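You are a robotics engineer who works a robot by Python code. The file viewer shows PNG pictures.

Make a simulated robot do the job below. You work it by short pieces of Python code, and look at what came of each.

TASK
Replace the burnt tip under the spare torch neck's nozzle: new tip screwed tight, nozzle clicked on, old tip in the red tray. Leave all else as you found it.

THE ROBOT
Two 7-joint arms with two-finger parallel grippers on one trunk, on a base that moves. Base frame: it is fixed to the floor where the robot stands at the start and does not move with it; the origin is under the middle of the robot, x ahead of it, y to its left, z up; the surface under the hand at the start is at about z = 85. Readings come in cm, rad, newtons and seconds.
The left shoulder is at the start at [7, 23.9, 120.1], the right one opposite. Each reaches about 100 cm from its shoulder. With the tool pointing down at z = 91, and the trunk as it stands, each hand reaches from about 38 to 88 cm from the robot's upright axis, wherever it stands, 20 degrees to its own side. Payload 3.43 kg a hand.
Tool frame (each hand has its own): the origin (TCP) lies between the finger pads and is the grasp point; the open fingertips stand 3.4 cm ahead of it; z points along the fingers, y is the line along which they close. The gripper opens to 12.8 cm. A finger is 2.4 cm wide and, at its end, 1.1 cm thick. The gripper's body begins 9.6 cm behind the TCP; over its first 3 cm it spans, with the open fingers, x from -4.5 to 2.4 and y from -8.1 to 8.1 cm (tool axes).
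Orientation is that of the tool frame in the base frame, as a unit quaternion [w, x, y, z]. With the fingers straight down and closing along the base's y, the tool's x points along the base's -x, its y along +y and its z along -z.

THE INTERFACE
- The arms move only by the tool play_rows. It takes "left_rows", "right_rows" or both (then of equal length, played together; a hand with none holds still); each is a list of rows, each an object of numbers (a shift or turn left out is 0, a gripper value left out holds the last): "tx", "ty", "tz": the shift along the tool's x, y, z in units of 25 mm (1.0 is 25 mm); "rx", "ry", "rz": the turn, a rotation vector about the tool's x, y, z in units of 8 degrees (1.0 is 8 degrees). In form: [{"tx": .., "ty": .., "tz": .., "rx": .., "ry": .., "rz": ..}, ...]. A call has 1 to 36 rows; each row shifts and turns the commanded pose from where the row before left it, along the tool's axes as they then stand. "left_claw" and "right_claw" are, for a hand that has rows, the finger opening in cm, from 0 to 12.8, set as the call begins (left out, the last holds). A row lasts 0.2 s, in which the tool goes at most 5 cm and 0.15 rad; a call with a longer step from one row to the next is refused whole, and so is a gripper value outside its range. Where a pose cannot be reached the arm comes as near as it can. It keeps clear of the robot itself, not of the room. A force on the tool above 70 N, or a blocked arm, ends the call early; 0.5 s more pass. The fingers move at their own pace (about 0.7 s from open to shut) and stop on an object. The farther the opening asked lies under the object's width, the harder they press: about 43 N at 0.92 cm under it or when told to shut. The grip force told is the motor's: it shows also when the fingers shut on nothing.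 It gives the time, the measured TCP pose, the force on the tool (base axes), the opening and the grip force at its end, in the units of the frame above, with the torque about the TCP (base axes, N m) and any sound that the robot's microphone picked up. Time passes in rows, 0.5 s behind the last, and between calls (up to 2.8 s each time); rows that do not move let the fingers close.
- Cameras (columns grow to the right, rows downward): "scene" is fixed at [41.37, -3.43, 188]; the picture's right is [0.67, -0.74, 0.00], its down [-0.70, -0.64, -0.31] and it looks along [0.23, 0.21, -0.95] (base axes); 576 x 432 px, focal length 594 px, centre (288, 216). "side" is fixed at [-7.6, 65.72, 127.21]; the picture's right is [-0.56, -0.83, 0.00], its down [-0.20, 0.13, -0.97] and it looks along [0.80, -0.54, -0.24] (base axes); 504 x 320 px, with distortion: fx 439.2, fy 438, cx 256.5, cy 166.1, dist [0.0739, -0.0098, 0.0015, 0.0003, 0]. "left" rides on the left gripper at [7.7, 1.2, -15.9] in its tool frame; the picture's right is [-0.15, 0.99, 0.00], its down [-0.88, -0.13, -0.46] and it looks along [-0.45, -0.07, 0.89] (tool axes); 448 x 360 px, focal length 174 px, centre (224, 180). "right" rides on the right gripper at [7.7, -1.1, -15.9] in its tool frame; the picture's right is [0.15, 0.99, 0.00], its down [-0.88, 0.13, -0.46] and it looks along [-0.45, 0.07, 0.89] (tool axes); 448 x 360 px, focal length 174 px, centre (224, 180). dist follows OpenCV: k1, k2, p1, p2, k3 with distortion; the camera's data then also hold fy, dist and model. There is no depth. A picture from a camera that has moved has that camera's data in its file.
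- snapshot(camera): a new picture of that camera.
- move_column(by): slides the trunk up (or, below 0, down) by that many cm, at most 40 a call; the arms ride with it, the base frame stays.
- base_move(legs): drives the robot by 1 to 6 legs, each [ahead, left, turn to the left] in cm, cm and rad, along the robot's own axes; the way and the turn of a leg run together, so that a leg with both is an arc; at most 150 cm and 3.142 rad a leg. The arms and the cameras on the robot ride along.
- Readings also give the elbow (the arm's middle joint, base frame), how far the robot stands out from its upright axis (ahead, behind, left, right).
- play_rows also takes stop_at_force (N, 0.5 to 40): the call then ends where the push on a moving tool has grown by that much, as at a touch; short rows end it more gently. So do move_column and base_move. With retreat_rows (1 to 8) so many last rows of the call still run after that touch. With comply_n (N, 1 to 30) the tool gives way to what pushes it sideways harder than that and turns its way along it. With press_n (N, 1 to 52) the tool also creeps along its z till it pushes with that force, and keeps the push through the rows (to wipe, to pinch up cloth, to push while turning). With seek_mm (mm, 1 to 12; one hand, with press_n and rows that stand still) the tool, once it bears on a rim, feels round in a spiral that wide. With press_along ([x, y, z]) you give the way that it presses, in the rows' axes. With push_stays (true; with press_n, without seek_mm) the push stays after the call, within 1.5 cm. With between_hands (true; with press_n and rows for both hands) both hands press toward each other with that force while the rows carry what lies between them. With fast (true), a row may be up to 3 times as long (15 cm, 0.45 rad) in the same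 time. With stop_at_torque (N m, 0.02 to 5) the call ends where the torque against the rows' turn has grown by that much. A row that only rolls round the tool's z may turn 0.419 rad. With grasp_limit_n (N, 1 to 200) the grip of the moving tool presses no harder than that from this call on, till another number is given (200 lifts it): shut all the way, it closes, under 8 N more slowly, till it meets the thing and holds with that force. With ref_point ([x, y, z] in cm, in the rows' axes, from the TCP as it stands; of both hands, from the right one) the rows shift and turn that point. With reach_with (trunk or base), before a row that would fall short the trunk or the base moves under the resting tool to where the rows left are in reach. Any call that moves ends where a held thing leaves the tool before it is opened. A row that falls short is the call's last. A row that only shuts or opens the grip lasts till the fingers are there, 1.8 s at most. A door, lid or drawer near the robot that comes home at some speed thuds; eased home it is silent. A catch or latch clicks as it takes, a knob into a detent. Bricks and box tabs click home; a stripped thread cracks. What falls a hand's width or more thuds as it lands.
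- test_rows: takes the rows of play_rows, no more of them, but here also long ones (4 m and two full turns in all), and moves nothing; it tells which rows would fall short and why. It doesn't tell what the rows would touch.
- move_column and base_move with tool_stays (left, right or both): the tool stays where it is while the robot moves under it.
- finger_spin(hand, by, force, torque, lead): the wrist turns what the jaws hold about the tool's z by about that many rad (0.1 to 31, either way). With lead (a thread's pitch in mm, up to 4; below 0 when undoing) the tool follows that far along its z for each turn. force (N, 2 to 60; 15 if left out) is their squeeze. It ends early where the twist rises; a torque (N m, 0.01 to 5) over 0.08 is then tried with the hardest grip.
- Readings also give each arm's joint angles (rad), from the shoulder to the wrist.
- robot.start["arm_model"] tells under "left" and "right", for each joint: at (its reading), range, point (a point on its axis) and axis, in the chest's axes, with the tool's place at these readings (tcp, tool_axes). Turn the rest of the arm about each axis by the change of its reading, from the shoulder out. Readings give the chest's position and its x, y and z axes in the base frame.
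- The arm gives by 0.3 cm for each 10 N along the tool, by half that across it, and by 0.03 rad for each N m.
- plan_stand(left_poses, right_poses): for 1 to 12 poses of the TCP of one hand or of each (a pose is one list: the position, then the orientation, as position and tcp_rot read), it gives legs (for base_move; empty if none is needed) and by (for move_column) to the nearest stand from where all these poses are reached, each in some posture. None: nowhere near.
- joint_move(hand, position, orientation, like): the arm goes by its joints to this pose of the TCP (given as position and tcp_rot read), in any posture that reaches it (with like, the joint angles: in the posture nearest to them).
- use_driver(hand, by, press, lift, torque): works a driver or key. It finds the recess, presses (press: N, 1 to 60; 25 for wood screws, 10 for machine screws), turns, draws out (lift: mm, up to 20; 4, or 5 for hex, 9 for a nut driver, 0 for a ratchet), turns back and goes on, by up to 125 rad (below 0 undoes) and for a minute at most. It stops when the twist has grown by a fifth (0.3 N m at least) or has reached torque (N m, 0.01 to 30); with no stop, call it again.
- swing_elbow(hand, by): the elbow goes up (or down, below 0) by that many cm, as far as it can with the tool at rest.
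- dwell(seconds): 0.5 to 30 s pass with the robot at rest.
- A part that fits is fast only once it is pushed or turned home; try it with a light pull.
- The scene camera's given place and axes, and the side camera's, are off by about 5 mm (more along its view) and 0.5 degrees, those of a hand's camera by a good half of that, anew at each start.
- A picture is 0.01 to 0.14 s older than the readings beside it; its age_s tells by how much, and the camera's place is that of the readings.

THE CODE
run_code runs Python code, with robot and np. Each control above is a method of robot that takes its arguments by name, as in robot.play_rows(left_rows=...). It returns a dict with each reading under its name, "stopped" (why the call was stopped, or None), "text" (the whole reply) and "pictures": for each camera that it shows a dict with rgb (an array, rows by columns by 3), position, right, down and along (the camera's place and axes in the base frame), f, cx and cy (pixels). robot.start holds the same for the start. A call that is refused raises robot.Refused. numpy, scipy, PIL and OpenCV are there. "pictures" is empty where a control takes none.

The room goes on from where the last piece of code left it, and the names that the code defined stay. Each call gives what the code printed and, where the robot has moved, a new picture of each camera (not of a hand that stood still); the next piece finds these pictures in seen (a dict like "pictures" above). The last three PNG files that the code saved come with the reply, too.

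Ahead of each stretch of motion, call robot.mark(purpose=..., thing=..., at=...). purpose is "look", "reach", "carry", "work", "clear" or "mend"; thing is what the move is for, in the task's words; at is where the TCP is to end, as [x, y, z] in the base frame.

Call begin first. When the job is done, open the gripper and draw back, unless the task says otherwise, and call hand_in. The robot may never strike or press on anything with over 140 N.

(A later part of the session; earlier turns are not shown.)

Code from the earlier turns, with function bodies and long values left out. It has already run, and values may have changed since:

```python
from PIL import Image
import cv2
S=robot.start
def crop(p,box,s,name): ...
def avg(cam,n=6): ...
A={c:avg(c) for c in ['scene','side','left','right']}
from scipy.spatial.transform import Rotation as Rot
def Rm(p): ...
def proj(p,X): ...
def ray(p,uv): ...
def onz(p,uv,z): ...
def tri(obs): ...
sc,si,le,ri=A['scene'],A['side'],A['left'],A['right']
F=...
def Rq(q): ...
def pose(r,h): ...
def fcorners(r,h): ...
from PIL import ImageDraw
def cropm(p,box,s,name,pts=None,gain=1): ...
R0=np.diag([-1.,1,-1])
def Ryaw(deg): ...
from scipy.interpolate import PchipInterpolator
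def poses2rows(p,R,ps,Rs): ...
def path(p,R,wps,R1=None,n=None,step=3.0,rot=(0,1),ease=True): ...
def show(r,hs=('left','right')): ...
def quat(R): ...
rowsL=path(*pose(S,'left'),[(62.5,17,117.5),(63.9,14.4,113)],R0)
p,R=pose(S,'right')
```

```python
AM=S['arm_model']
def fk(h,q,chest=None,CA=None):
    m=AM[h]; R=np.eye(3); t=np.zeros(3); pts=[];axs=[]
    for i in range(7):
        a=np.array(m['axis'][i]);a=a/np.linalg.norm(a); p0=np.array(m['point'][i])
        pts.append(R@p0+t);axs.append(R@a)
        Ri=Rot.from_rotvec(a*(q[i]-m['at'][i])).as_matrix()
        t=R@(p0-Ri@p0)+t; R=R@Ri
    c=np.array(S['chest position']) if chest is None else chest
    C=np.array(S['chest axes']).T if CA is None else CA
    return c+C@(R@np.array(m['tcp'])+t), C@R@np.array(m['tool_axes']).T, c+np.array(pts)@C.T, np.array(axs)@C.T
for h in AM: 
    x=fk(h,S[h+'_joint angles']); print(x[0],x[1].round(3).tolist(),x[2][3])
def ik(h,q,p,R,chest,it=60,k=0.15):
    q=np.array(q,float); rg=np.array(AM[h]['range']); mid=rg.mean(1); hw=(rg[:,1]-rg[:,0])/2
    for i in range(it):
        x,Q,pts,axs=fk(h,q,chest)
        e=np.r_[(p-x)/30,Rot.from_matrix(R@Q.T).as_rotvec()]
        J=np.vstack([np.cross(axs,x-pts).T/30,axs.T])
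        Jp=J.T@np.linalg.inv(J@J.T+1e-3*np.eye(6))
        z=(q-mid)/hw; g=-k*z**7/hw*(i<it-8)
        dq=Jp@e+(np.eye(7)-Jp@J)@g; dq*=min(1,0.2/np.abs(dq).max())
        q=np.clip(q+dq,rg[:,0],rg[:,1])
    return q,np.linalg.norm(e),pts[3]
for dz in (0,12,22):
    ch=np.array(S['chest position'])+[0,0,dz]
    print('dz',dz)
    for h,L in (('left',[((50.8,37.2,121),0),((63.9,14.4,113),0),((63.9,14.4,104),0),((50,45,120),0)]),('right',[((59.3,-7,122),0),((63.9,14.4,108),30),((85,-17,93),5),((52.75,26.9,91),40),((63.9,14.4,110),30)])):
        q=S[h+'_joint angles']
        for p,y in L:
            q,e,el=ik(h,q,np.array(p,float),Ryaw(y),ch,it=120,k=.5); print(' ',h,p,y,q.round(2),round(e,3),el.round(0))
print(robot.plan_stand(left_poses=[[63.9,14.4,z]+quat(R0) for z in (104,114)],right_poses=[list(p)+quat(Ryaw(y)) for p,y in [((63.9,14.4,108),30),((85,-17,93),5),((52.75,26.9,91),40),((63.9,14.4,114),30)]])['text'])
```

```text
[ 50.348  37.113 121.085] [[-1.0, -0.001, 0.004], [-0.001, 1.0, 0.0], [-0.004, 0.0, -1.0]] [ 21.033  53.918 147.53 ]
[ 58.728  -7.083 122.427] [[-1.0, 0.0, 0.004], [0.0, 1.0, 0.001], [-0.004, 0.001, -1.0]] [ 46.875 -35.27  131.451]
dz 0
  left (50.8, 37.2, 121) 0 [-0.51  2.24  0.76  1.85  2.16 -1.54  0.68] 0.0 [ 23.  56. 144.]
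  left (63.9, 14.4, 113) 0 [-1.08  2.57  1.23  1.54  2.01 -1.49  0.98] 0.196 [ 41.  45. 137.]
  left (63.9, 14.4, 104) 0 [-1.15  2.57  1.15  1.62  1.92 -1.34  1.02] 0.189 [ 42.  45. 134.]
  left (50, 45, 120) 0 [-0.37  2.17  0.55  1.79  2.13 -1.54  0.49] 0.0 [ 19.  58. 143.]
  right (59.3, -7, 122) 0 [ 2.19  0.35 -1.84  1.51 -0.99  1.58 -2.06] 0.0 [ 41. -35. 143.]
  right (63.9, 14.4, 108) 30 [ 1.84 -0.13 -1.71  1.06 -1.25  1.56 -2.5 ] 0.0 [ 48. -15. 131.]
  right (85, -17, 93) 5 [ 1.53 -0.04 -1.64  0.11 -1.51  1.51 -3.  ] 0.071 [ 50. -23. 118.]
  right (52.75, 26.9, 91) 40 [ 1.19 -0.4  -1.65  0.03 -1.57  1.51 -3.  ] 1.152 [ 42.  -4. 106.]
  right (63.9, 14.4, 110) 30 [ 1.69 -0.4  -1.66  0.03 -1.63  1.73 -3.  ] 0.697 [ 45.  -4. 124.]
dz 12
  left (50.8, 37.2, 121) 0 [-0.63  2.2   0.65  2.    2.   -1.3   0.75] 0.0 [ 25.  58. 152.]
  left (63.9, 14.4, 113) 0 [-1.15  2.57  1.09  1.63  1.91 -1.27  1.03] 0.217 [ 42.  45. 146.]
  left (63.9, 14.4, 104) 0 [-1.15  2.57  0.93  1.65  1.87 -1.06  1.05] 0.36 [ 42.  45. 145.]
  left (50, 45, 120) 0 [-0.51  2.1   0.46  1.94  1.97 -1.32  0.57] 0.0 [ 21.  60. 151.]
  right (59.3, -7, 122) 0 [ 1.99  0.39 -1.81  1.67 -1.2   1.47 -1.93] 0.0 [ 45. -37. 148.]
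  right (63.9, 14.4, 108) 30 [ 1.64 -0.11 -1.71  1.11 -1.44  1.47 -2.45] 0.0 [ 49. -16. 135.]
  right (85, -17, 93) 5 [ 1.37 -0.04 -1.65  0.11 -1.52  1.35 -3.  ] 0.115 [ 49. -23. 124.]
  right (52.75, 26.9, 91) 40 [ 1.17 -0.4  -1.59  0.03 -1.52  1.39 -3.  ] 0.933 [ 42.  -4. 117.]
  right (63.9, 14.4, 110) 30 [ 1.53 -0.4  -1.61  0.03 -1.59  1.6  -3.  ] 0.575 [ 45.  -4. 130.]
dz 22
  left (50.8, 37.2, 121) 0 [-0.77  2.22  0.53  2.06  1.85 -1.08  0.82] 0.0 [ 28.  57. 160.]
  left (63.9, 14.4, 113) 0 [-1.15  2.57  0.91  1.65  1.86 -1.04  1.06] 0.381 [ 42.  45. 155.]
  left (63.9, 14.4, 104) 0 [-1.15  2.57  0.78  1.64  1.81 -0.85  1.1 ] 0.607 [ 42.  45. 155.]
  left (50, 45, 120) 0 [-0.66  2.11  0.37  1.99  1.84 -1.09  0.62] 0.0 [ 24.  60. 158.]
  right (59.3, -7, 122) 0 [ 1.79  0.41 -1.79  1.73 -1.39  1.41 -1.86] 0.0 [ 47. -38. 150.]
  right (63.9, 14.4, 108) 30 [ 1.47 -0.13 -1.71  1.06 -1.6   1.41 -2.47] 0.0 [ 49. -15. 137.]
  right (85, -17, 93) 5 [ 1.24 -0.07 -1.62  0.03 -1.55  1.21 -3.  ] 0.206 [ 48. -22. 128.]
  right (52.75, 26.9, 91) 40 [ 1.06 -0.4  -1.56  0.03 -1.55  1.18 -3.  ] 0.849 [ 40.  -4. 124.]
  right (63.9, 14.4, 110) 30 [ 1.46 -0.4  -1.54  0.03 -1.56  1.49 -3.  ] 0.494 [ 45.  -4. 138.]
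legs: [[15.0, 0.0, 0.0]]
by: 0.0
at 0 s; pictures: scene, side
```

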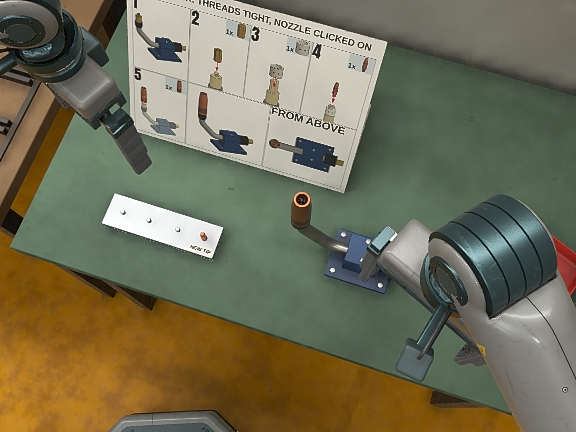

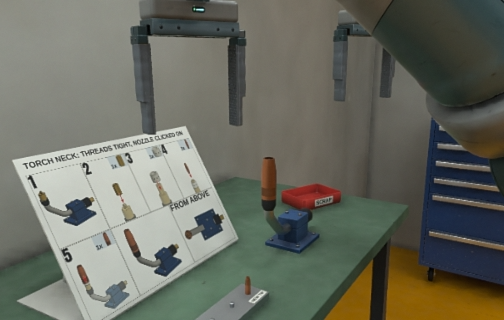

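```python
for uv in [(12,250),(510,415)]: print('table edge',onz(sc,uv,85))
for uv in [(150,310),(440,405)]: print('leg foot',onz(sc,uv,0))
print('base front',tri([(sc,(213,411)),(ri,(227,44))]))
def margin(h,q):
    rg=np.array(AM[h]['range']); return np.minimum(q-rg[:,0],rg[:,1]-q)
def follow(h,q,L,b):
    bx,by,th,dz=b; Rz=Rot.from_euler('z',-th).as_matrix(); ch=np.array(S['chest position'])+[0,0,dz]; out=[]
    for p,y in L:
        q1,e,el=ik(h,q,Rz@(np.array(p,float)-[bx,by,0]),Rz@Ryaw(y),ch,it=35,k=.4); out.append((q1,e,el))
    return out
LL=[((63.9,14.4,116),-10),((63.9,14.4,104),-10)]
RL=[((63.9,14.4,108),0),((85.5,-17,93),0),((52.75,26.9,91),0),((52.75,26.9,105),0)]
import itertools,time
t=time.time();res=[]
for b in itertools.product((0,8,14),(-8,0,8),(-0.25,-0.12,0,0.12),(0,)):
    l=follow('left',S['left_joint angles'],LL,b); r=follow('right',S['right_joint angles'],RL,b)
    print(b,'L',[(round(margin('left',q).min(),2),round(e,2)) for q,e,_ in l],'R',[(round(margin('right',q).min(),2),int(margin('right',q).argmin())+1,round(e,2)) for q,e,_ in r])
print(time.time()-t)
```

```text
at64(0.61)), (np.float64(0.0), 2, np.float64(0.59))]
(0, 0, -0.12, 0) L [(np.float64(0.02), np.float64(0.0)), (np.float64(0.03), np.float64(0.0))] R [(np.float64(0.09), 2, np.float64(0.0)), (np.float64(0.11), 7, np.float64(0.15)), (np.float64(0.0), 2, np.float64(0.26)), (np.float64(0.0), 2, np.float64(0.25))]
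(0, 0, 0, 0) L [(np.float64(0.0), np.float64(0.21)), (np.float64(0.0), np.float64(0.19))] R [(np.float64(0.28), 2, np.float64(0.0)), (np.float64(0.11), 7, np.float64(0.07)), (np.float64(0.05), 2, np.float64(0.0)), (np.float64(0.05), 2, np.float64(0.0))]
(0, 0, 0.12, 0) L [(np.float64(0.0), np.float64(0.49)), (np.float64(0.0), np.float64(0.49))] R [(np.float64(0.45), 6, np.float64(0.0)), (np.float64(0.2), 7, np.float64(0.0)), (np.float64(0.21), 2, np.float64(0.0)), (np.float64(0.21), 2, np.float64(0.0))]
(0, 8, -0.25, 0) L [(np.float64(0.04), np.float64(0.0)), (np.float64(0.04), np.float64(0.0))] R [(np.float64(0.11), 2, np.float64(0.0)), (np.float64(0.1), 7, np.float64(0.27)), (np.float64(0.0), 2, np.float64(0.12)), (np.float64(0.0), 2, np.float64(0.12))]
(0, 8, -0.12, 0) L [(np.float64(0.0), np.float64(0.19)), (np.float64(0.0), np.float64(0.17))] R [(np.float64(0.3), 2, np.float64(0.0)), (np.float64(0.1), 7, np.float64(0.17)), (np.float64(0.11), 2, np.float64(0.0)), (np.float64(0.11), 2, np.float64(0.0))]
(0, 8, 0, 0) L [(np.float64(0.0), np.float64(0.47)), (np.float64(0.0), np.float64(0.47))] R [(np.float64(0.46), 6, np.float64(0.0)), (np.float64(0.08), 7, np.float64(0.09)), (np.float64(0.25), 2, np.float64(0.0)), (np.float64(0.26), 2, np.float64(0.0))]
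(0, 8, 0.12, 0) L [(np.float64(0.0), np.float64(0.74)), (np.float64(0.0), np.float64(0.74))] R [(np.float64(0.46), 6, np.float64(0.0)), (np.float64(0.11), 7, np.float64(0.0)), (np.float64(0.4), 2, np.float64(0.0)), (np.float64(0.4), 2, np.float64(0.0))]
(8, -8, -0.25, 0) L [(np.float64(0.35), np.float64(0.0)), (np.float64(0.36), np.float64(0.0))] R [(np.float64(0.0), 2, np.float64(0.42)), (np.float64(0.08), 2, np.float64(0.07)), (np.float64(0.0), 2, np.float64(0.91)), (np.float64(0.0), 2, np.float64(0.86))]
(8, -8, -0.12, 0) L [(np.float64(0.22), np.float64(0.0)), (np.float64(0.22), np.float64(0.0))] R [(np.float64(0.0), 2, np.float64(0.04)), (np.float64(0.33), 2, np.float64(0.0)), (np.float64(0.0), 2, np.float64(0.64)), (np.float64(0.0), 2, np.float64(0.61))]
(8, -8, 0, 0) L [(np.float64(0.1), np.float64(0.0)), (np.float64(0.09), np.float64(0.0))] R [(np.float64(0.15), 2, np.float64(0.0)), (np.float64(0.5), 6, np.float64(0.0)), (np.float64(0.0), 2, np.float64(0.34)), (np.float64(0.0), 2, np.float64(0.33))]
(8, -8, 0.12, 0) L [(np.float64(0.0), np.float64(0.06)), (np.float64(0.0), np.float64(0.05))] R [(np.float64(0.31), 2, np.float64(0.0)), (np.float64(0.51), 6, np.float64(0.0)), (np.float64(0.0), 2, np.float64(0.0)), (np.float64(0.0), 2, np.float64(0.0))]
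(8, 0, -0.25, 0) L [(np.float64(0.23), np.float64(0.0)), (np.float64(0.22), np.float64(0.0))] R [(np.float64(0.03), 2, np.float64(0.0)), (np.float64(0.09), 7, np.float64(0.01)), (np.float64(0.0), 2, np.float64(0.47)), (np.float64(0.0), 2, np.float64(0.44))]
(8, 0, -0.12, 0) L [(np.float64(0.1), np.float64(0.0)), (np.float64(0.09), np.float64(0.0))] R [(np.float64(0.2), 2, np.float64(0.0)), (np.float64(0.37), 7, np.float64(0.0)), (np.float64(0.0), 2, np.float64(0.16)), (np.float64(0.0), 2, np.float64(0.15))]
(8, 0, 0, 0) L [(np.float64(0.0), np.float64(0.05)), (np.float64(0.0), np.float64(0.05))] R [(np.float64(0.35), 2, np.float64(0.0)), (np.float64(0.5), 6, np.float64(0.0)), (np.float64(0.07), 2, np.float64(0.0)), (np.float64(0.07), 2, np.float64(0.0))]
(8, 0, 0.12, 0) L [(np.float64(0.0), np.float64(0.28)), (np.float64(0.0), np.float64(0.28))] R [(np.float64(0.5), 6, np.float64(0.0)), (np.float64(0.5), 6, np.float64(0.0)), (np.float64(0.2), 2, np.float64(0.0)), (np.float64(0.21), 2, np.float64(0.0))]
(8, 8, -0.25, 0) L [(np.float64(0.09), np.float64(0.0)), (np.float64(0.08), np.float64(0.0))] R [(np.float64(0.23), 2, np.float64(0.0)), (np.float64(0.01), 7, np.float64(0.0)), (np.float64(0.0), 2, np.float64(0.03)), (np.float64(0.0), 2, np.float64(0.01))]
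(8, 8, -0.12, 0) L [(np.float64(0.0), np.float64(0.07)), (np.float64(0.0), np.float64(0.07))] R [(np.float64(0.39), 2, np.float64(0.0)), (np.float64(0.28), 7, np.float64(0.0)), (np.float64(0.12), 2, np.float64(0.0)), (np.float64(0.13), 2, np.float64(0.0))]
(8, 8, 0, 0) L [(np.float64(0.0), np.float64(0.3)), (np.float64(0.0), np.float64(0.31))] R [(np.float64(0.51), 6, np.float64(0.0)), (np.float64(0.4), 7, np.float64(0.0)), (np.float64(0.25), 2, np.float64(0.0)), (np.float64(0.26), 2, np.float64(0.0))]
(8, 8, 0.12, 0) L [(np.float64(0.0), np.float64(0.55)), (np.float64(0.0), np.float64(0.56))] R [(np.float64(0.5), 6, np.float64(0.0)), (np.float64(0.48), 7, np.float64(0.0)), (np.float64(0.38), 2, np.float64(0.0)), (np.float64(0.39), 2, np.float64(0.0))]
(14, -8, -0.25, 0) L [(np.float64(0.33), np.float64(0.0)), (np.float64(0.21), np.float64(0.0))] R [(np.float64(0.0), 2, np.float64(0.26)), (np.float64(0.3), 2, np.float64(0.0)), (np.float64(0.0), 2, np.float64(0.85)), (np.float64(0.0), 2, np.float64(0.8))]
(14, -8, -0.12, 0) L [(np.float64(0.27), np.float64(0.0)), (np.float64(0.26), np.float64(0.0))] R [(np.float64(0.03), 2, np.float64(0.0)), (np.float64(0.52), 6, np.float64(0.0)), (np.float64(0.0), 2, np.float64(0.6)), (np.float64(0.0), 2, np.float64(0.56))]
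(14, -8, 0, 0) L [(np.float64(0.16), np.float64(0.0)), (np.float64(0.14), np.float64(0.0))] R [(np.float64(0.18), 2, np.float64(0.0)), (np.float64(0.52), 6, np.float64(0.0)), (np.float64(0.0), 2, np.float64(0.33)), (np.float64(0.0), 2, np.float64(0.31))]
(14, -8, 0.12, 0) L [(np.float64(0.03), np.float64(0.0)), (np.float64(0.02), np.float64(0.0))] R [(np.float64(0.32), 2, np.float64(0.0)), (np.float64(0.52), 6, np.float64(0.0)), (np.float64(0.0), 2, np.float64(0.03)), (np.float64(0.0), 2, np.float64(0.03))]
(14, 0, -0.25, 0) L [(np.float64(0.26), np.float64(0.0)), (np.float64(0.23), np.float64(0.0))] R [(np.float64(0.08), 2, np.float64(0.0)), (np.float64(0.46), 2, np.float64(0.0)), (np.float64(0.0), 2, np.float64(0.44)), (np.float64(0.0), 2, np.float64(0.4))]
(14, 0, -0.12, 0) L [(np.float64(0.14), np.float64(0.0)), (np.float64(0.12), np.float64(0.0))] R [(np.float64(0.23), 2, np.float64(0.0)), (np.float64(0.52), 6, np.float64(0.0)), (np.float64(0.0), 2, np.float64(0.17)), (np.float64(0.0), 2, np.float64(0.14))]
(14, 0, 0, 0) L [(np.float64(0.01), np.float64(0.0)), (np.float64(0.0), np.float64(0.0))] R [(np.float64(0.37), 2, np.float64(0.0)), (np.float64(0.52), 6, np.float64(0.0)), (np.float64(0.05), 2, np.float64(0.0)), (np.float64(0.05), 2, np.float64(0.0))]
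(14, 0, 0.12, 0) L [(np.float64(0.0), np.float64(0.18)), (np.float64(0.0), np.float64(0.18))] R [(np.float64(0.51), 2, np.float64(0.0)), (np.float64(0.51), 6, np.float64(0.0)), (np.float64(0.17), 2, np.float64(0.0)), (np.float64(0.18), 2, np.float64(0.0))]
(14, 8, -0.25, 0) L [(np.float64(0.11), np.float64(0.0)), (np.float64(0.09), np.float64(0.0))] R [(np.float64(0.27), 2, np.float64(0.0)), (np.float64(0.41), 7, np.float64(0.0)), (np.float64(0.0), 2, np.float64(0.03)), (np.float64(0.0), 2, np.float64(0.0))]
(14, 8, -0.12, 0) L [(np.float64(0.0), np.float64(0.03)), (np.float64(0.0), np.float64(0.05))] R [(np.float64(0.42), 2, np.float64(0.0)), (np.float64(0.51), 6, np.float64(0.0)), (np.float64(0.11), 2, np.float64(0.0)), (np.float64(0.12), 2, np.float64(0.0))]
(14, 8, 0, 0) L [(np.float64(0.0), np.float64(0.22)), (np.float64(0.0), np.float64(0.23))] R [(np.float64(0.53), 6, np.float64(0.0)), (np.float64(0.51), 6, np.float64(0.0)), (np.float64(0.22), 2, np.float64(0.0)), (np.float64(0.24), 2, np.float64(0.0))]
(14, 8, 0.12, 0) L [(np.float64(0.0), np.float64(0.44)), (np.float64(0.0), np.float64(0.46))] R [(np.float64(0.53), 6, np.float64(0.0)), (np.float64(0.5), 6, np.float64(0.0)), (np.float64(0.34), 2, np.float64(0.0)), (np.float64(0.36), 2, np.float64(0.0))]
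1.9764299392700195
at 0 s; pictures: none, as the robot has not moved
```

```python
def Rt(az,t): return Rot.from_euler('z',az,degrees=True).as_matrix()@Rot.from_euler('y',-t,degrees=True).as_matrix()@R0
ch=np.array(S['chest position'])
p,R=pose(S,'left')
for az,t in [(-66,20),(-66,30),(-66,45),(-80,20),(-80,30),(-45,45),(-50,70),(-50,90)]:
    ps=[np.array(x,float) for x in [(63.9,14.4,115),(63.9,14.4,103),(63.9,14.4,115),(52,42,118)]]
    o=[ik('left',S['left_joint angles'],x,Rt(az,t),ch,it=60,k=.4) for x in ps]
    print(az,t,[(float(margin('left',q).min().round(2)),int(margin('left',q).argmin())+1,float(round(e,2))) for q,e,_ in o],robot.test_rows(left_rows=poses2rows(p,R,ps,[Rt(az,t)]*4))['text'][:150])
rng=np.random.default_rng(0); rg=np.array(AM['left']['range']); sol=[]
for i in range(40):
    q,e,el=ik('left',rng.uniform(rg[:,0],rg[:,1]),np.array([63.9,14.4,114]),Ryaw(-20),ch,it=80,k=.3)
    if e<1e-3:
        q0=np.array(S['left_joint angles']); tr=np.array([fk('left',q0+(q-q0)*a)[0] for a in np.linspace(0,1,21)])
        sol.append((np.linalg.norm(np.diff(tr,axis=0),axis=1).sum(),q.round(2),el.round(0)))
for s_ in sorted(sol,key=lambda x:x[0])[:6]: print(s_)
p,R=pose(S,'right')
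L=[((63.9,14.4,114),Ryaw(-36)),((63.9,14.4,108),Ryaw(-36)),((63.9,14.4,114),Ryaw(-36)),((80,-12,106),Rt(-15,20)),((86.5,-17.5,92),Rt(-10,25)),((78,-12,106),Rt(-15,20)),((53,12,112),Ryaw(-36)),((52.75,26.9,100),Ryaw(-36)),((52.75,26.9,90.5),Ryaw(-36)),((52.75,26.9,110),Ryaw(-36)),((63.9,14.4,114),Ryaw(-36))]
print(robot.test_rows(right_rows=poses2rows(p,R,[np.array(a,float) for a,b in L],[b for a,b in L]))['text'])
for a,b in L:
    q,e,el=ik('right',S['right_joint angles'],np.array(a,float),b,ch,it=60,k=.3); print(a,q.round(2),round(e,3))
```

```text
-66 20 [(0.05, 2, 0.0), (0.03, 2, 0.0), (0.05, 2, 0.0), (0.57, 2, 0.0)] every row is in reach
-66 30 [(0.12, 2, 0.0), (0.1, 2, 0.0), (0.12, 2, 0.0), (0.61, 5, 0.0)] every row is in reach
-66 45 [(0.22, 1, 0.0), (0.09, 1, 0.0), (0.22, 1, 0.0), (0.51, 5, 0.0)] every row is in reach
-80 20 [(0.04, 2, 0.0), (0.03, 2, 0.0), (0.04, 2, 0.0), (0.54, 2, 0.0)] every row is in reach
-80 30 [(0.11, 2, 0.0), (0.07, 1, 0.0), (0.11, 2, 0.0), (0.51, 5, 0.0)] every row is in reach
-45 45 [(0.2, 2, 0.0), (0.15, 2, 0.0), (0.2, 2, 0.0), (0.5, 4, 0.0)] every row is in reach
-50 70 [(0.18, 1, 0.0), (0.03, 1, 0.0), (0.18, 1, 0.0), (0.5, 4, 0.0)] every row is in reach
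-50 90 [(0.13, 1, 0.0), (0.0, 1, 0.07), (0.13, 1, 0.0), (0.49, 4, 0.0)] left hand would fall short: row 4 (row 4: joint 1, 7 at its end (1 is at the shoulder); short by 20.6 cm and 0.017 rad; another posture of the arm rea
(np.float64(75.8932378865702), array([ 2.04,  0.47, -1.85,  1.52,  1.98, -1.55,  0.63]), array([ 43.,  41., 137.]))
(np.float64(76.26216522394031), array([ 1.97,  0.49, -1.74,  1.52,  1.92, -1.61,  0.66]), array([ 43.,  41., 135.]))
(np.float64(106.62938303004441), array([ 1.95,  0.49, -1.7 ,  1.52, -1.24,  1.64, -2.47]), array([ 44.,  41., 134.]))
(np.float64(108.0841731139544), array([ 1.99,  0.49, -1.76,  1.52, -1.21,  1.6 , -2.49]), array([ 43.,  41., 135.]))
(np.float64(108.53639067958771), array([ 2.  ,  0.48, -1.78,  1.52, -1.19,  1.59, -2.49]), array([ 43.,  41., 136.]))
(np.float64(109.87597171158922), array([ 2.03,  0.48, -1.83,  1.52, -1.16,  1.55, -2.5 ]), array([ 43.,  41., 137.]))
right hand would fall short: row 8, 9, 10 (row 8: the arm would meet the other arm; short by 2.4 cm and 0.0 rad; another posture of the arm reaches the last pose; with reach_with the robot looks for a place from which the rows are in reach)
(63.9, 14.4, 114) [ 1.95 -0.15 -1.74  0.97 -1.13  1.6  -1.41] 0.0
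(63.9, 14.4, 108) [ 1.85 -0.13 -1.72  1.06 -1.24  1.55 -1.35] 0.0
(63.9, 14.4, 114) [ 1.95 -0.15 -1.74  0.97 -1.13  1.6  -1.41] 0.0
(80, -12, 106) [ 1.75  0.31 -1.69  1.19 -1.71  1.43 -1.98] 0.0
(86.5, -17.5, 92) [ 1.5   0.32 -1.64  1.   -1.93  1.19 -2.2 ] 0.0
(78, -12, 106) [ 1.77  0.34 -1.7   1.29 -1.7   1.44 -1.92] 0.0
(53, 12, 112) [ 1.99  0.01 -1.7   1.52 -1.14  1.48 -1.05] 0.0
(52.75, 26.9, 100) [ 1.71 -0.35 -1.66  1.12 -1.39  1.5  -1.05] 0.0
(52.75, 26.9, 90.5) [ 1.51 -0.35 -1.67  1.11 -1.59  1.48 -1.05] 0.0
(52.75, 26.9, 110) [ 1.92 -0.36 -1.66  1.05 -1.18  1.55 -1.12] 0.0
(63.9, 14.4, 114) [ 1.95 -0.15 -1.74  0.97 -1.13  1.6  -1.41] 0.0
at 0 s; pictures: scene, side
```

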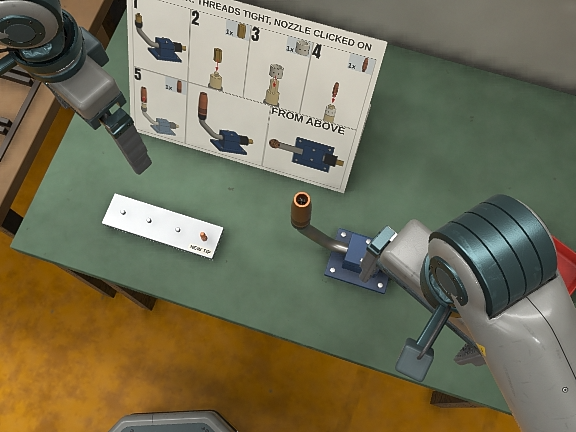

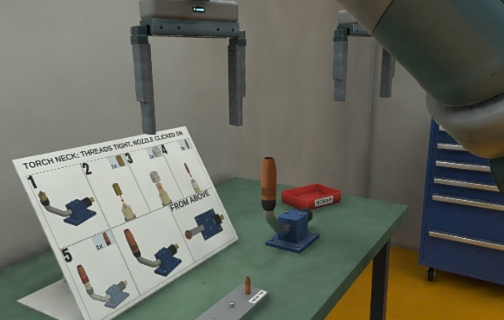

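```python
def zat(p,uv,xy):
    d=ray(p,uv); t=np.dot(np.array(xy)-p['position'][:2],d[:2])/np.dot(d[:2],d[:2]); return p['position']+t*d
for nm,uv in [('top',(268.9,158)),('cone end',(268.9,145+235/9)),('bottom',(268.9,145+487/9))]: print(nm,zat(si,uv,(63.9,14.4)))
RN=Rt(-40,25); GN=np.array([63.9,14.4,103.0])
p,R=pose(S,'left')
rows=path(p,R,[GN-13*RN[:,2],GN-4*RN[:,2]],RN,rot=(0,0.7),step=2.8)
t=robot.test_rows(left_rows=rows+[dict(tz=1.6)])['text'];print(len(rows),t)
if 'every row' in t:
    robot.mark(purpose='reach',thing='nozzle',at=GN.tolist())
    cur=robot.play_rows(left_rows=rows,left_claw=6.0); show(cur,['left'])
    r1=cur; B={c:avg(c,4) for c in ['scene','side','left','right']}
    ax=np.array([[63.9,14.4,z] for z in (107.45,103,99)])
    cropm(B['left'],(165,110,305,260),7,'a.png',np.vstack([fcorners(cur,'left'),ax]),1.3)
    cropm(B['side'],(225,115,315,225),9,'b.png',np.vstack([fcorners(cur,'left'),ax]),1.5)
    cropm(B['right'],(285,120,385,220),9,'c.png',np.vstack([fcorners(cur,'left'),ax]),1.2)
```

```text
top [ 63.854  14.337 107.315]
cone end [ 63.844  14.322 104.528]
bottom [63.821 14.29  98.442]
15 every row is in reach
t 4.0 stopped None
left [ 62.44  15.54 106.67] yaw/tilt [-37.264 -15.79  -19.73 ] F [-0.4, 0.5, -1.0] M [0.03, 0.0, -0.01] open 6.0 grip 0.1 q [-0.86, 2.525, 0.808, 1.981, 1.794, -0.709, 0.478]
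  | left joints allow a turn about the tool's z of: [3.491, -2.443]
at 4 s; pictures: scene, left, side, a.png, b.png, c.png
```

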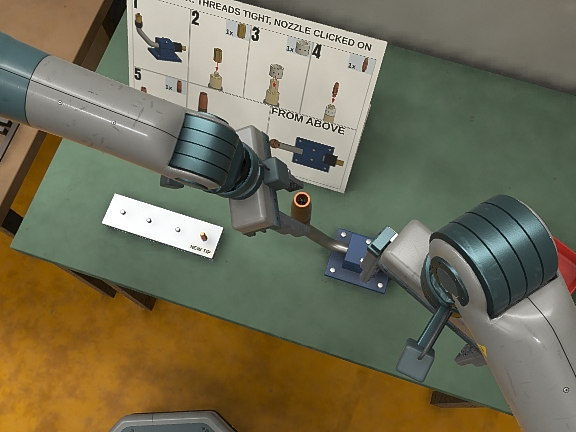

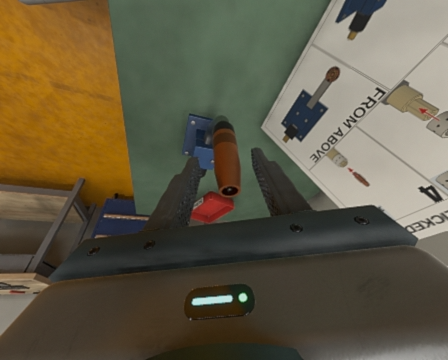

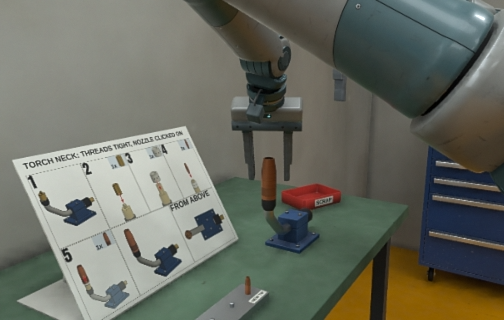

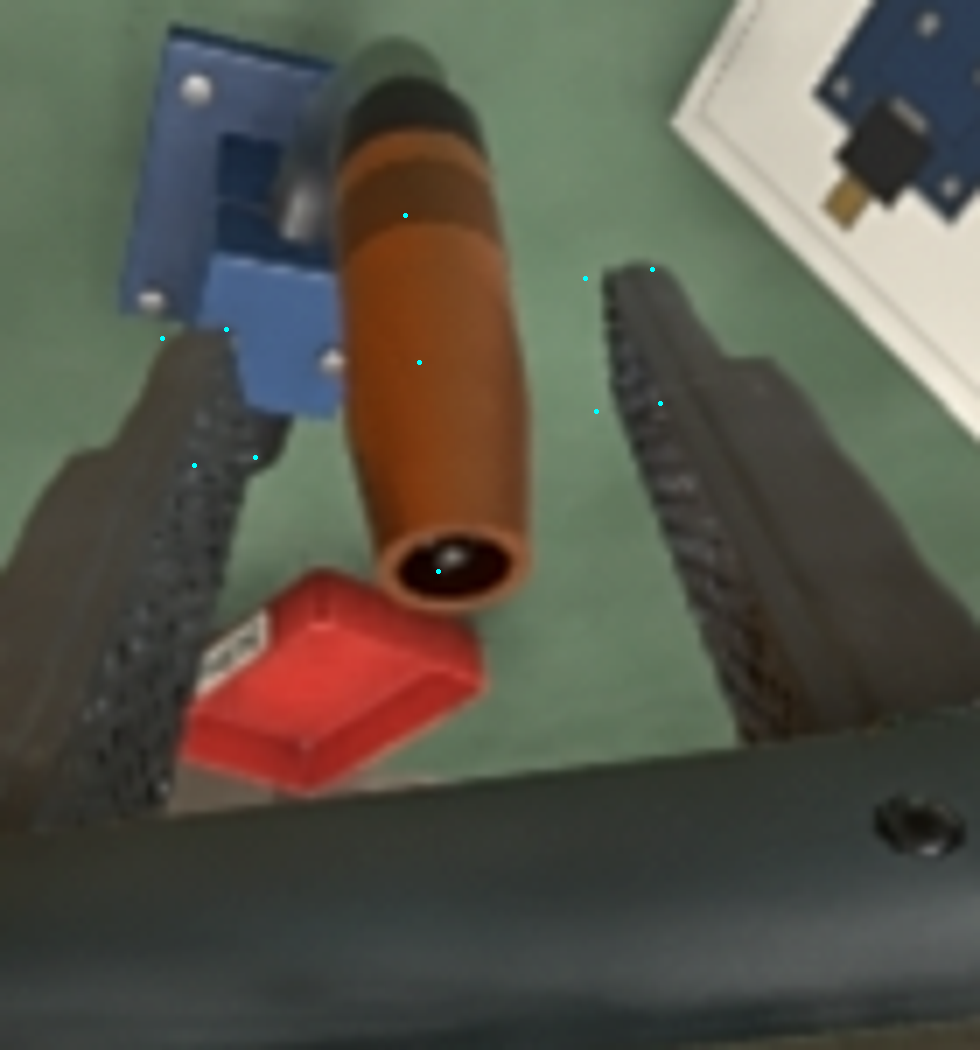

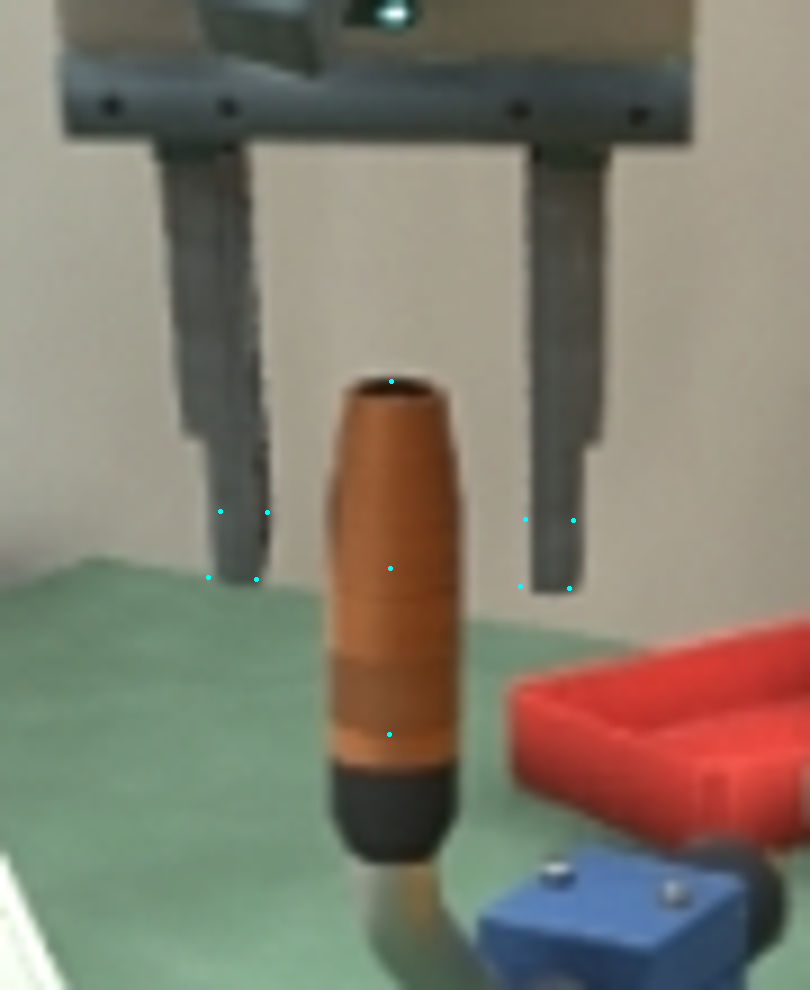

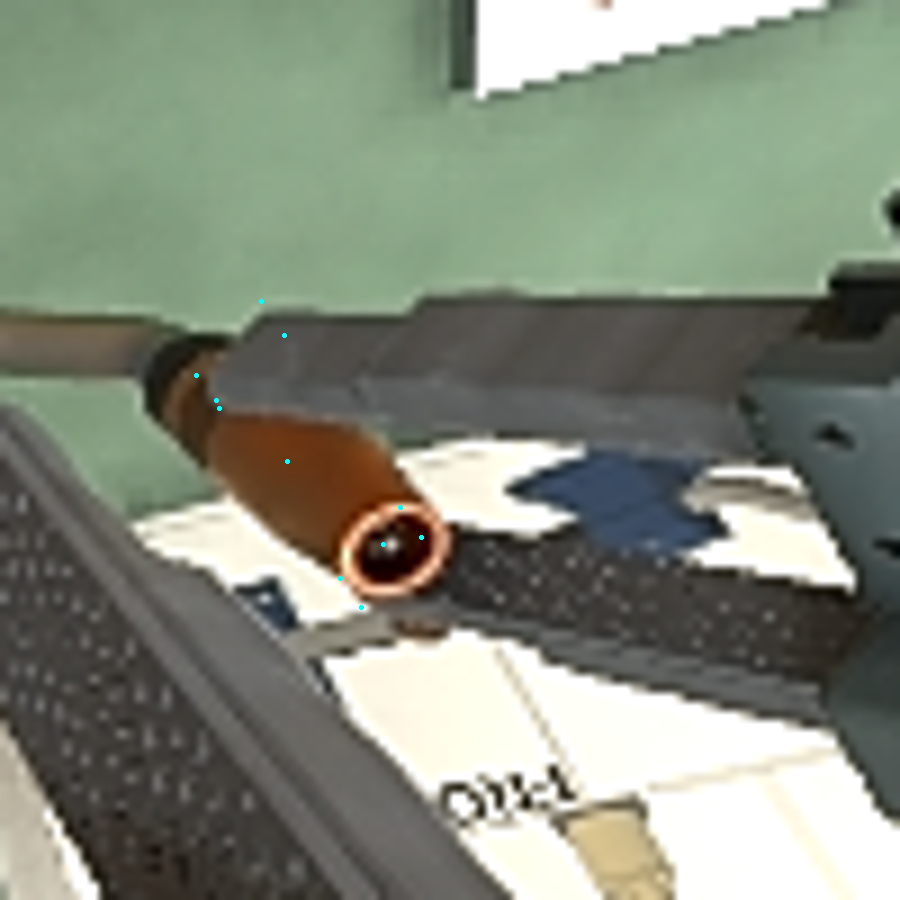

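```python
GN=np.array([63.95,14.45,102.7])
p,R=pose(cur,'left')
robot.mark(purpose='reach',thing='nozzle',at=GN.tolist())
cur=robot.play_rows(left_rows=path(p,R,[GN],RN,n=4),left_claw=4.2); show(cur,['left']); r2=cur
if np.linalg.norm(pose(cur,'left')[0]-GN)<0.3:
    cur=robot.play_rows(left_rows=[{}]*3,left_claw=0); show(cur,['left']); r3=cur
    C={c:avg(c,4) for c in ['scene','side','left','right']}
    ax=np.array([[63.95,14.45,z] for z in (107.45,103,99)])
    cropm(C['left'],(165,110,305,260),7,'a.png',np.vstack([fcorners(cur,'left'),ax]),1.3)
    cropm(C['scene'],(255,170,335,250),10,'b.png',np.vstack([fcorners(cur,'left'),ax]),1.3)
    cropm(C['right'],(285,120,385,220),9,'c.png',np.vstack([fcorners(cur,'left'),ax]),1.2)
```

```text
t 5.3 stopped None
left [ 63.82  13.98 103.  ] yaw/tilt [-37.286 -15.596 -19.529] F [-0.2, -0.7, 0.4] M [0.0, 0.02, 0.02] open 4.18 grip 0.1 q [-0.972, 2.55, 0.846, 1.948, 1.686, -0.698, 0.546]
  | left joints allow a turn about the tool's z of: [3.491, -2.443]
at 5 s; pictures: scene, left, side
```

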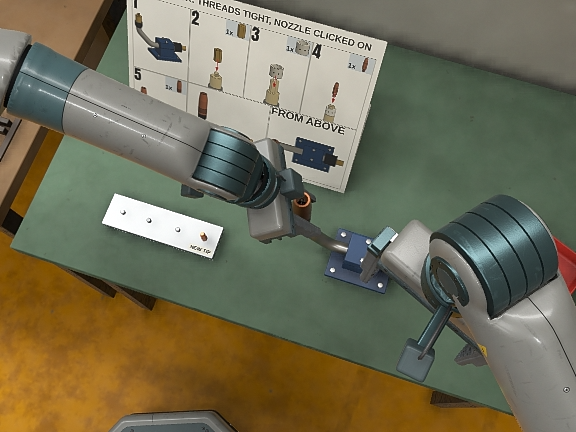

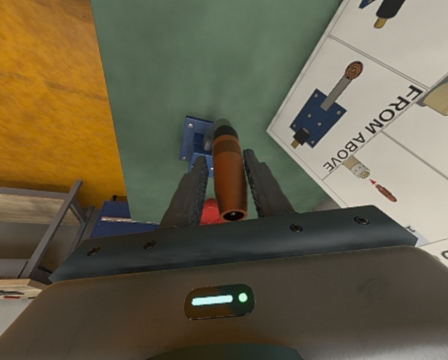

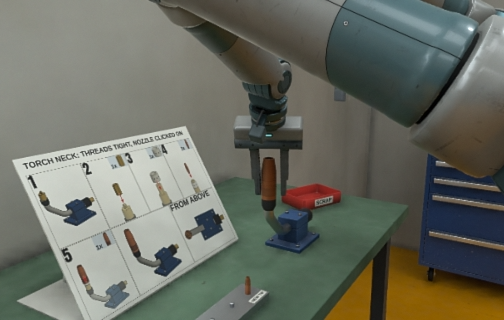

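```python
print(r1['text']);print(r2['text'])
s=robot.snapshot(camera='left'); print(s['text']); print(s['pictures']['left']['position'],r2['pictures']['left']['position'] if 'left' in r2['pictures'] else None, B['left']['position'], r1['pictures'].get('left',{}).get('position'))
```

```text
time: 4.0
left_position: [62.44, 15.54, 106.67]
left_tcp_rot: [0.204, 0.334, 0.917, -0.074]
left_wrist_force: [-0.4, 0.5, -1.0]
left_moment: [0.03, 0.0, -0.01]
left_opening: 6.0
left_grip_force: 0.1
left_joint angles: [-0.86, 2.525, 0.808, 1.981, 1.794, -0.709, 0.478]
left_elbow: [35.99, 46.67, 142.12]
right_position: [59.16, -7.07, 122.05]
right_tcp_rot: [-0.001, 0.0, 1.0, -0.001]
right_wrist_force: [0.2, 0.7, -0.8]
right_moment: [0.0, -0.03, 0.0]
right_opening: 12.8
right_grip_force: 0.0
right_joint angles: [1.824, 0.339, -1.23, 1.525, -1.333, 1.995, -1.862]
right_elbow: [47.04, -35.27, 131.6]
left joints allow a turn about the tool's z of: [3.491, -2.443]
trunk travel left (down, up): [-68.1, 25.9]
robot x, y, heading: [-0.04, 0.14, -0.002]
stands out: [67.0, 29.9, 55.3, 43.2]
chest position: [0.44, 0.07, 119.97]
chest axes: [[1.0, 0.0, -0.0044], [0.0, 1.0, -0.0005], [0.0044, 0.0005, 1.0]]
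time: 5.3
left_position: [63.82, 13.98, 103.0]
left_tcp_rot: [0.202, 0.334, 0.918, -0.073]
left_wrist_force: [-0.2, -0.7, 0.4]
left_moment: [0.0, 0.02, 0.02]
left_opening: 4.18
left_grip_force: 0.1
left_joint angles: [-0.972, 2.55, 0.846, 1.948, 1.686, -0.698, 0.546]
left_elbow: [38.76, 45.73, 139.16]
right_position: [59.18, -7.09, 122.03]
right_tcp_rot: [-0.001, 0.0, 1.0, -0.001]
right_wrist_force: [-0.4, 0.2, -0.2]
right_moment: [0.04, 0.01, 0.02]
right_opening: 12.8
right_grip_force: 0.1
right_joint angles: [1.822, 0.339, -1.23, 1.527, -1.333, 1.995, -1.861]
right_elbow: [47.04, -35.27, 131.6]
left joints allow a turn about the tool's z of: [3.491, -2.443]
trunk travel left (down, up): [-68.1, 25.9]
robot x, y, heading: [-0.04, 0.14, -0.002]
stands out: [67.8, 29.9, 54.3, 43.3]
chest position: [0.48, 0.09, 120.05]
chest axes: [[1.0, 0.0, -0.0047], [0.0, 1.0, -0.0003], [0.0047, 0.0003, 1.0]]
taken
[ 54.18  23.8  114.15] None [ 52.71  25.07 117.93] None
at 5 s; pictures: none, as the robot has not moved
```

```python
CAM={}
for h in('left','right'):
    p,R=pose(S,h); c=S['pictures'][h]; CAM[h]=(R.T@(c['position']-p),R.T@Rm(c).T); print(CAM[h][0])
def campose(c,h):
    R=Rm(c).T@CAM[h][1].T; return c['position']-R@CAM[h][0],R
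def now(h): return campose(robot.snapshot(camera=h)['pictures'][h],h)
print(campose(B['left'],'left')[0],now('left')[0],now('right')[0])
for r in (S,r1,r2):
    print(fk('left',r['left_joint angles'],np.array(r['chest position']),np.array(r['chest axes']).T)[0]-r['left_position'])
C={c:avg(c,4) for c in ['scene','side','left','right']}
ax=np.array([[63.95,14.45,z] for z in (107.45,103,99)])
cropm(C['left'],(165,110,305,260),7,'a.png',np.vstack([fcorners(cur,'left'),ax]),1.3)
cropm(C['side'],(225,115,315,225),9,'b.png',np.vstack([fcorners(cur,'left'),ax]),1.5)
cropm(C['right'],(285,120,385,220),9,'c.png',np.vstack([fcorners(cur,'left'),ax]),1.2)
```

```text
[  7.668   1.175 -15.95 ]
[  7.902  -1.142 -15.982]
[ 62.467  15.4   106.71 ] [ 63.9    14.103 102.922] [ 59.235  -7.035 122.043]
[-0.422 -0.117  0.305]
[-0.491 -0.179  0.297]
[-0.485  0.015  0.14 ]
at 5 s; pictures: a.png, b.png, c.png
```

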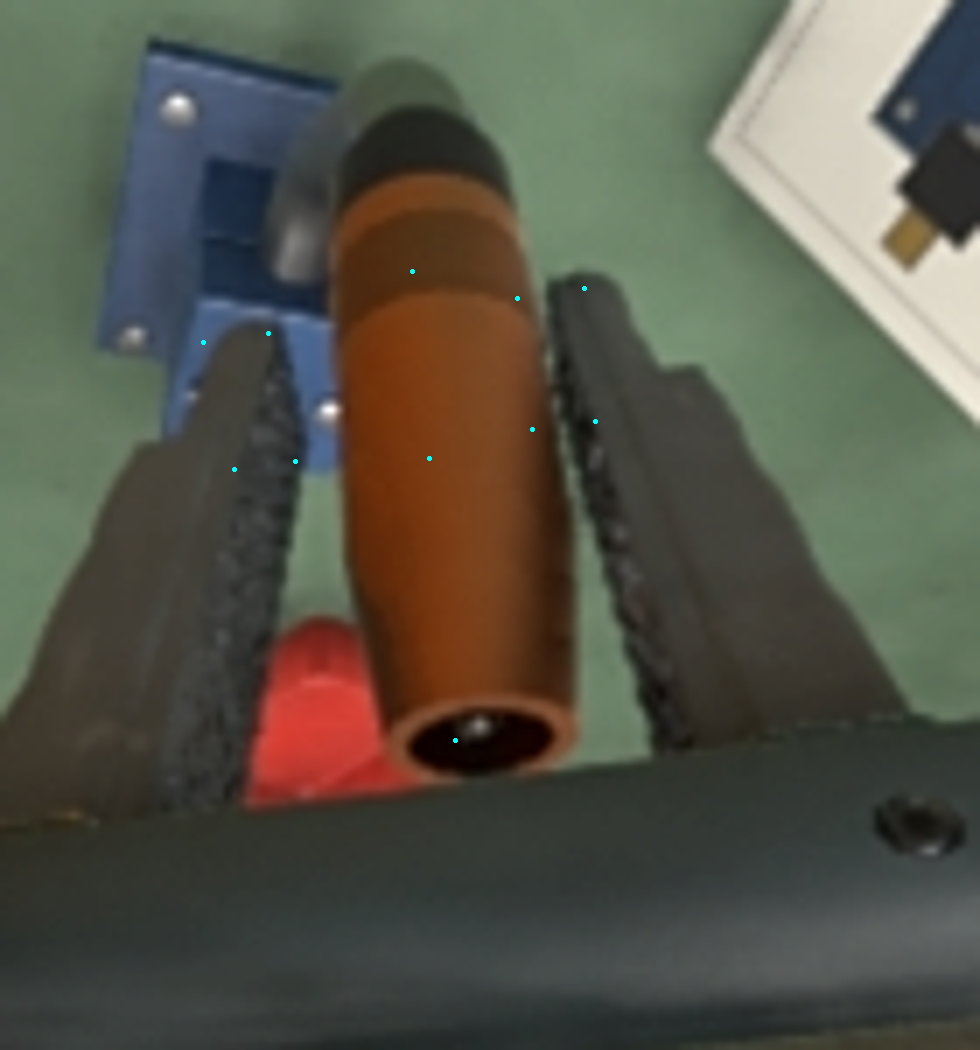

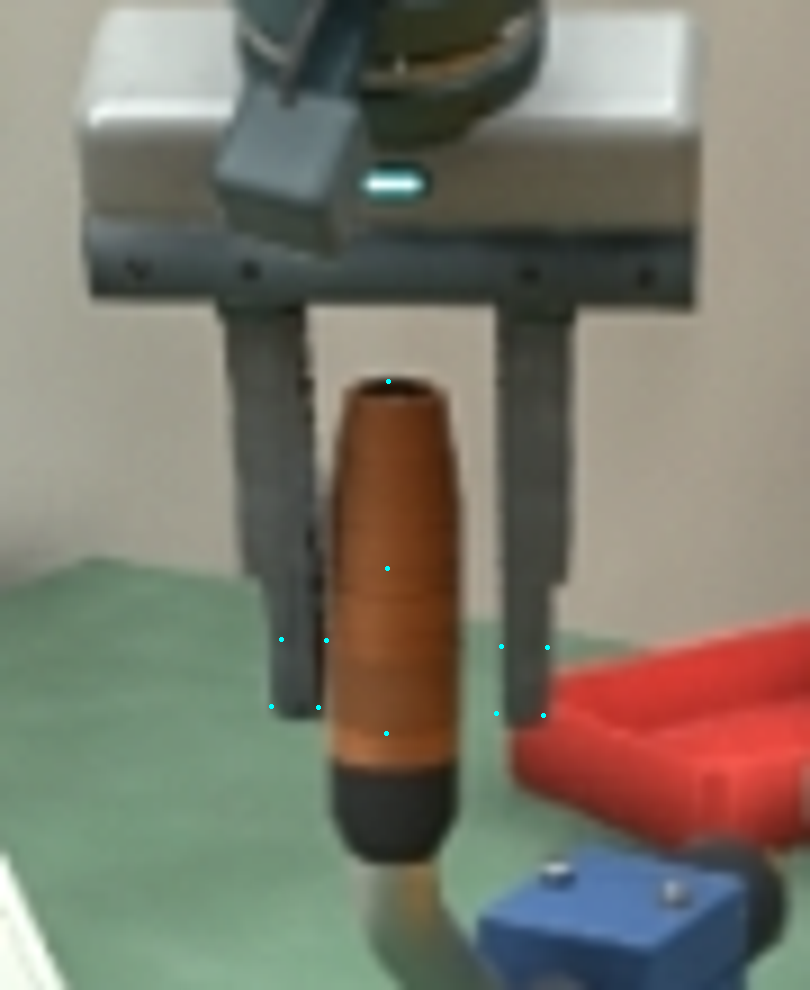

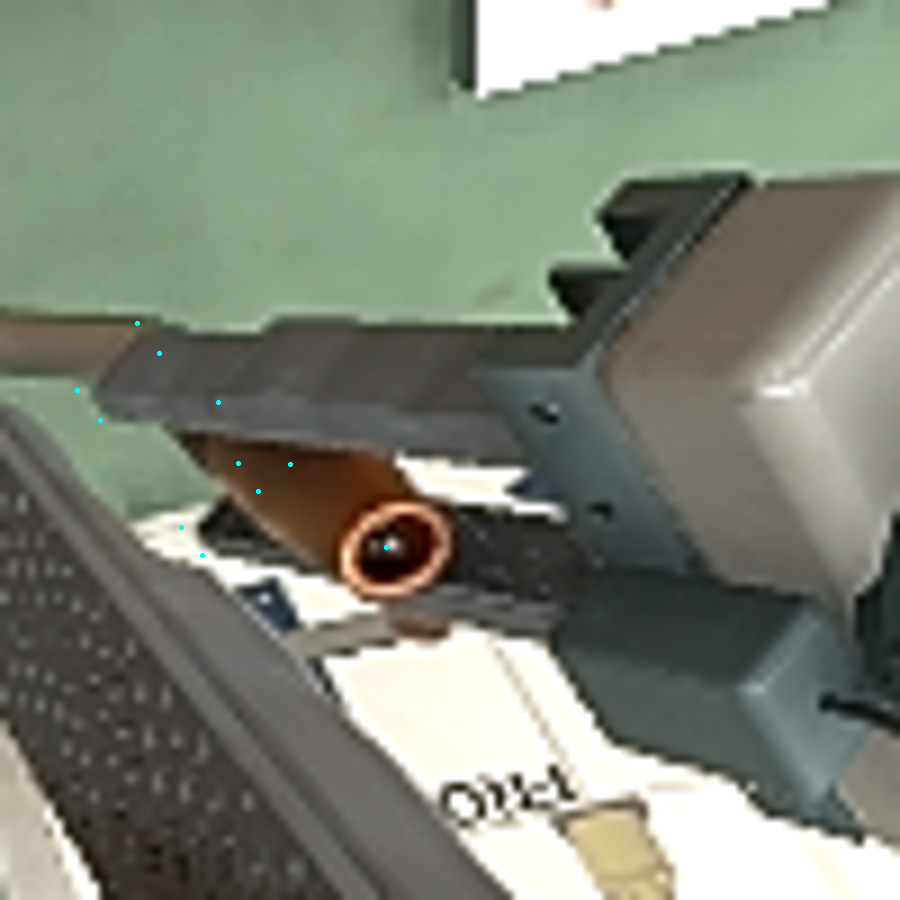

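```python
p,R=now('left'); RN=Rt(-40,30); GN=p+0.3*R[:,1]; GN[2]=102.5; print(GN)
robot.mark(purpose='reach',thing='nozzle',at=GN.tolist())
cur=robot.play_rows(left_rows=path(p,R,[GN],RN,n=3)); show(cur,['left']); r2=cur
pn,_=now('left'); print(pn)
if abs((pn-GN)@RN[:,1])<0.2:
    cur=robot.play_rows(left_rows=[{}]*3,left_claw=0); show(cur,['left']); r3=cur
C={c:avg(c,4) for c in ['scene','side','left','right']}
ax=np.array([[63.95,14.45,z] for z in (107.45,103,99)])
cropm(C['left'],(165,110,305,260),7,'a.png',np.vstack([fcorners(cur,'left'),ax]),1.3)
cropm(C['side'],(225,115,315,225),9,'b.png',np.vstack([fcorners(cur,'left'),ax]),1.5)
cropm(C['right'],(285,120,385,220),9,'c.png',np.vstack([fcorners(cur,'left'),ax]),1.2)
```

```text
[ 64.092  14.333 102.5  ]
t 6.3 stopped None
left [ 64.25  14.33 102.34] yaw/tilt [-36.002 -18.717 -23.599] F [-0.3, 0.2, 0.4] M [-0.01, -0.02, 0.0] open 4.18 grip 0.0 q [-0.979, 2.513, 0.824, 1.99, 1.545, -0.611, 0.641]
  | left joints allow a turn about the tool's z of: [3.491, -2.269]
[ 64.241  14.43  102.405]
t 7.3 stopped None
left [ 64.13  14.28 102.43] yaw/tilt [-36.072 -18.87  -23.653] F [-3.1, -2.4, 0.0] M [0.01, 0.0, 0.04] open 3.07 grip 42.7 q [-0.981, 2.513, 0.824, 1.988, 1.548, -0.609, 0.637]
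  | left joints allow a turn about the tool's z of: [3.491, -2.269]
at 7 s; pictures: scene, left, side, a.png, b.png, c.png
```

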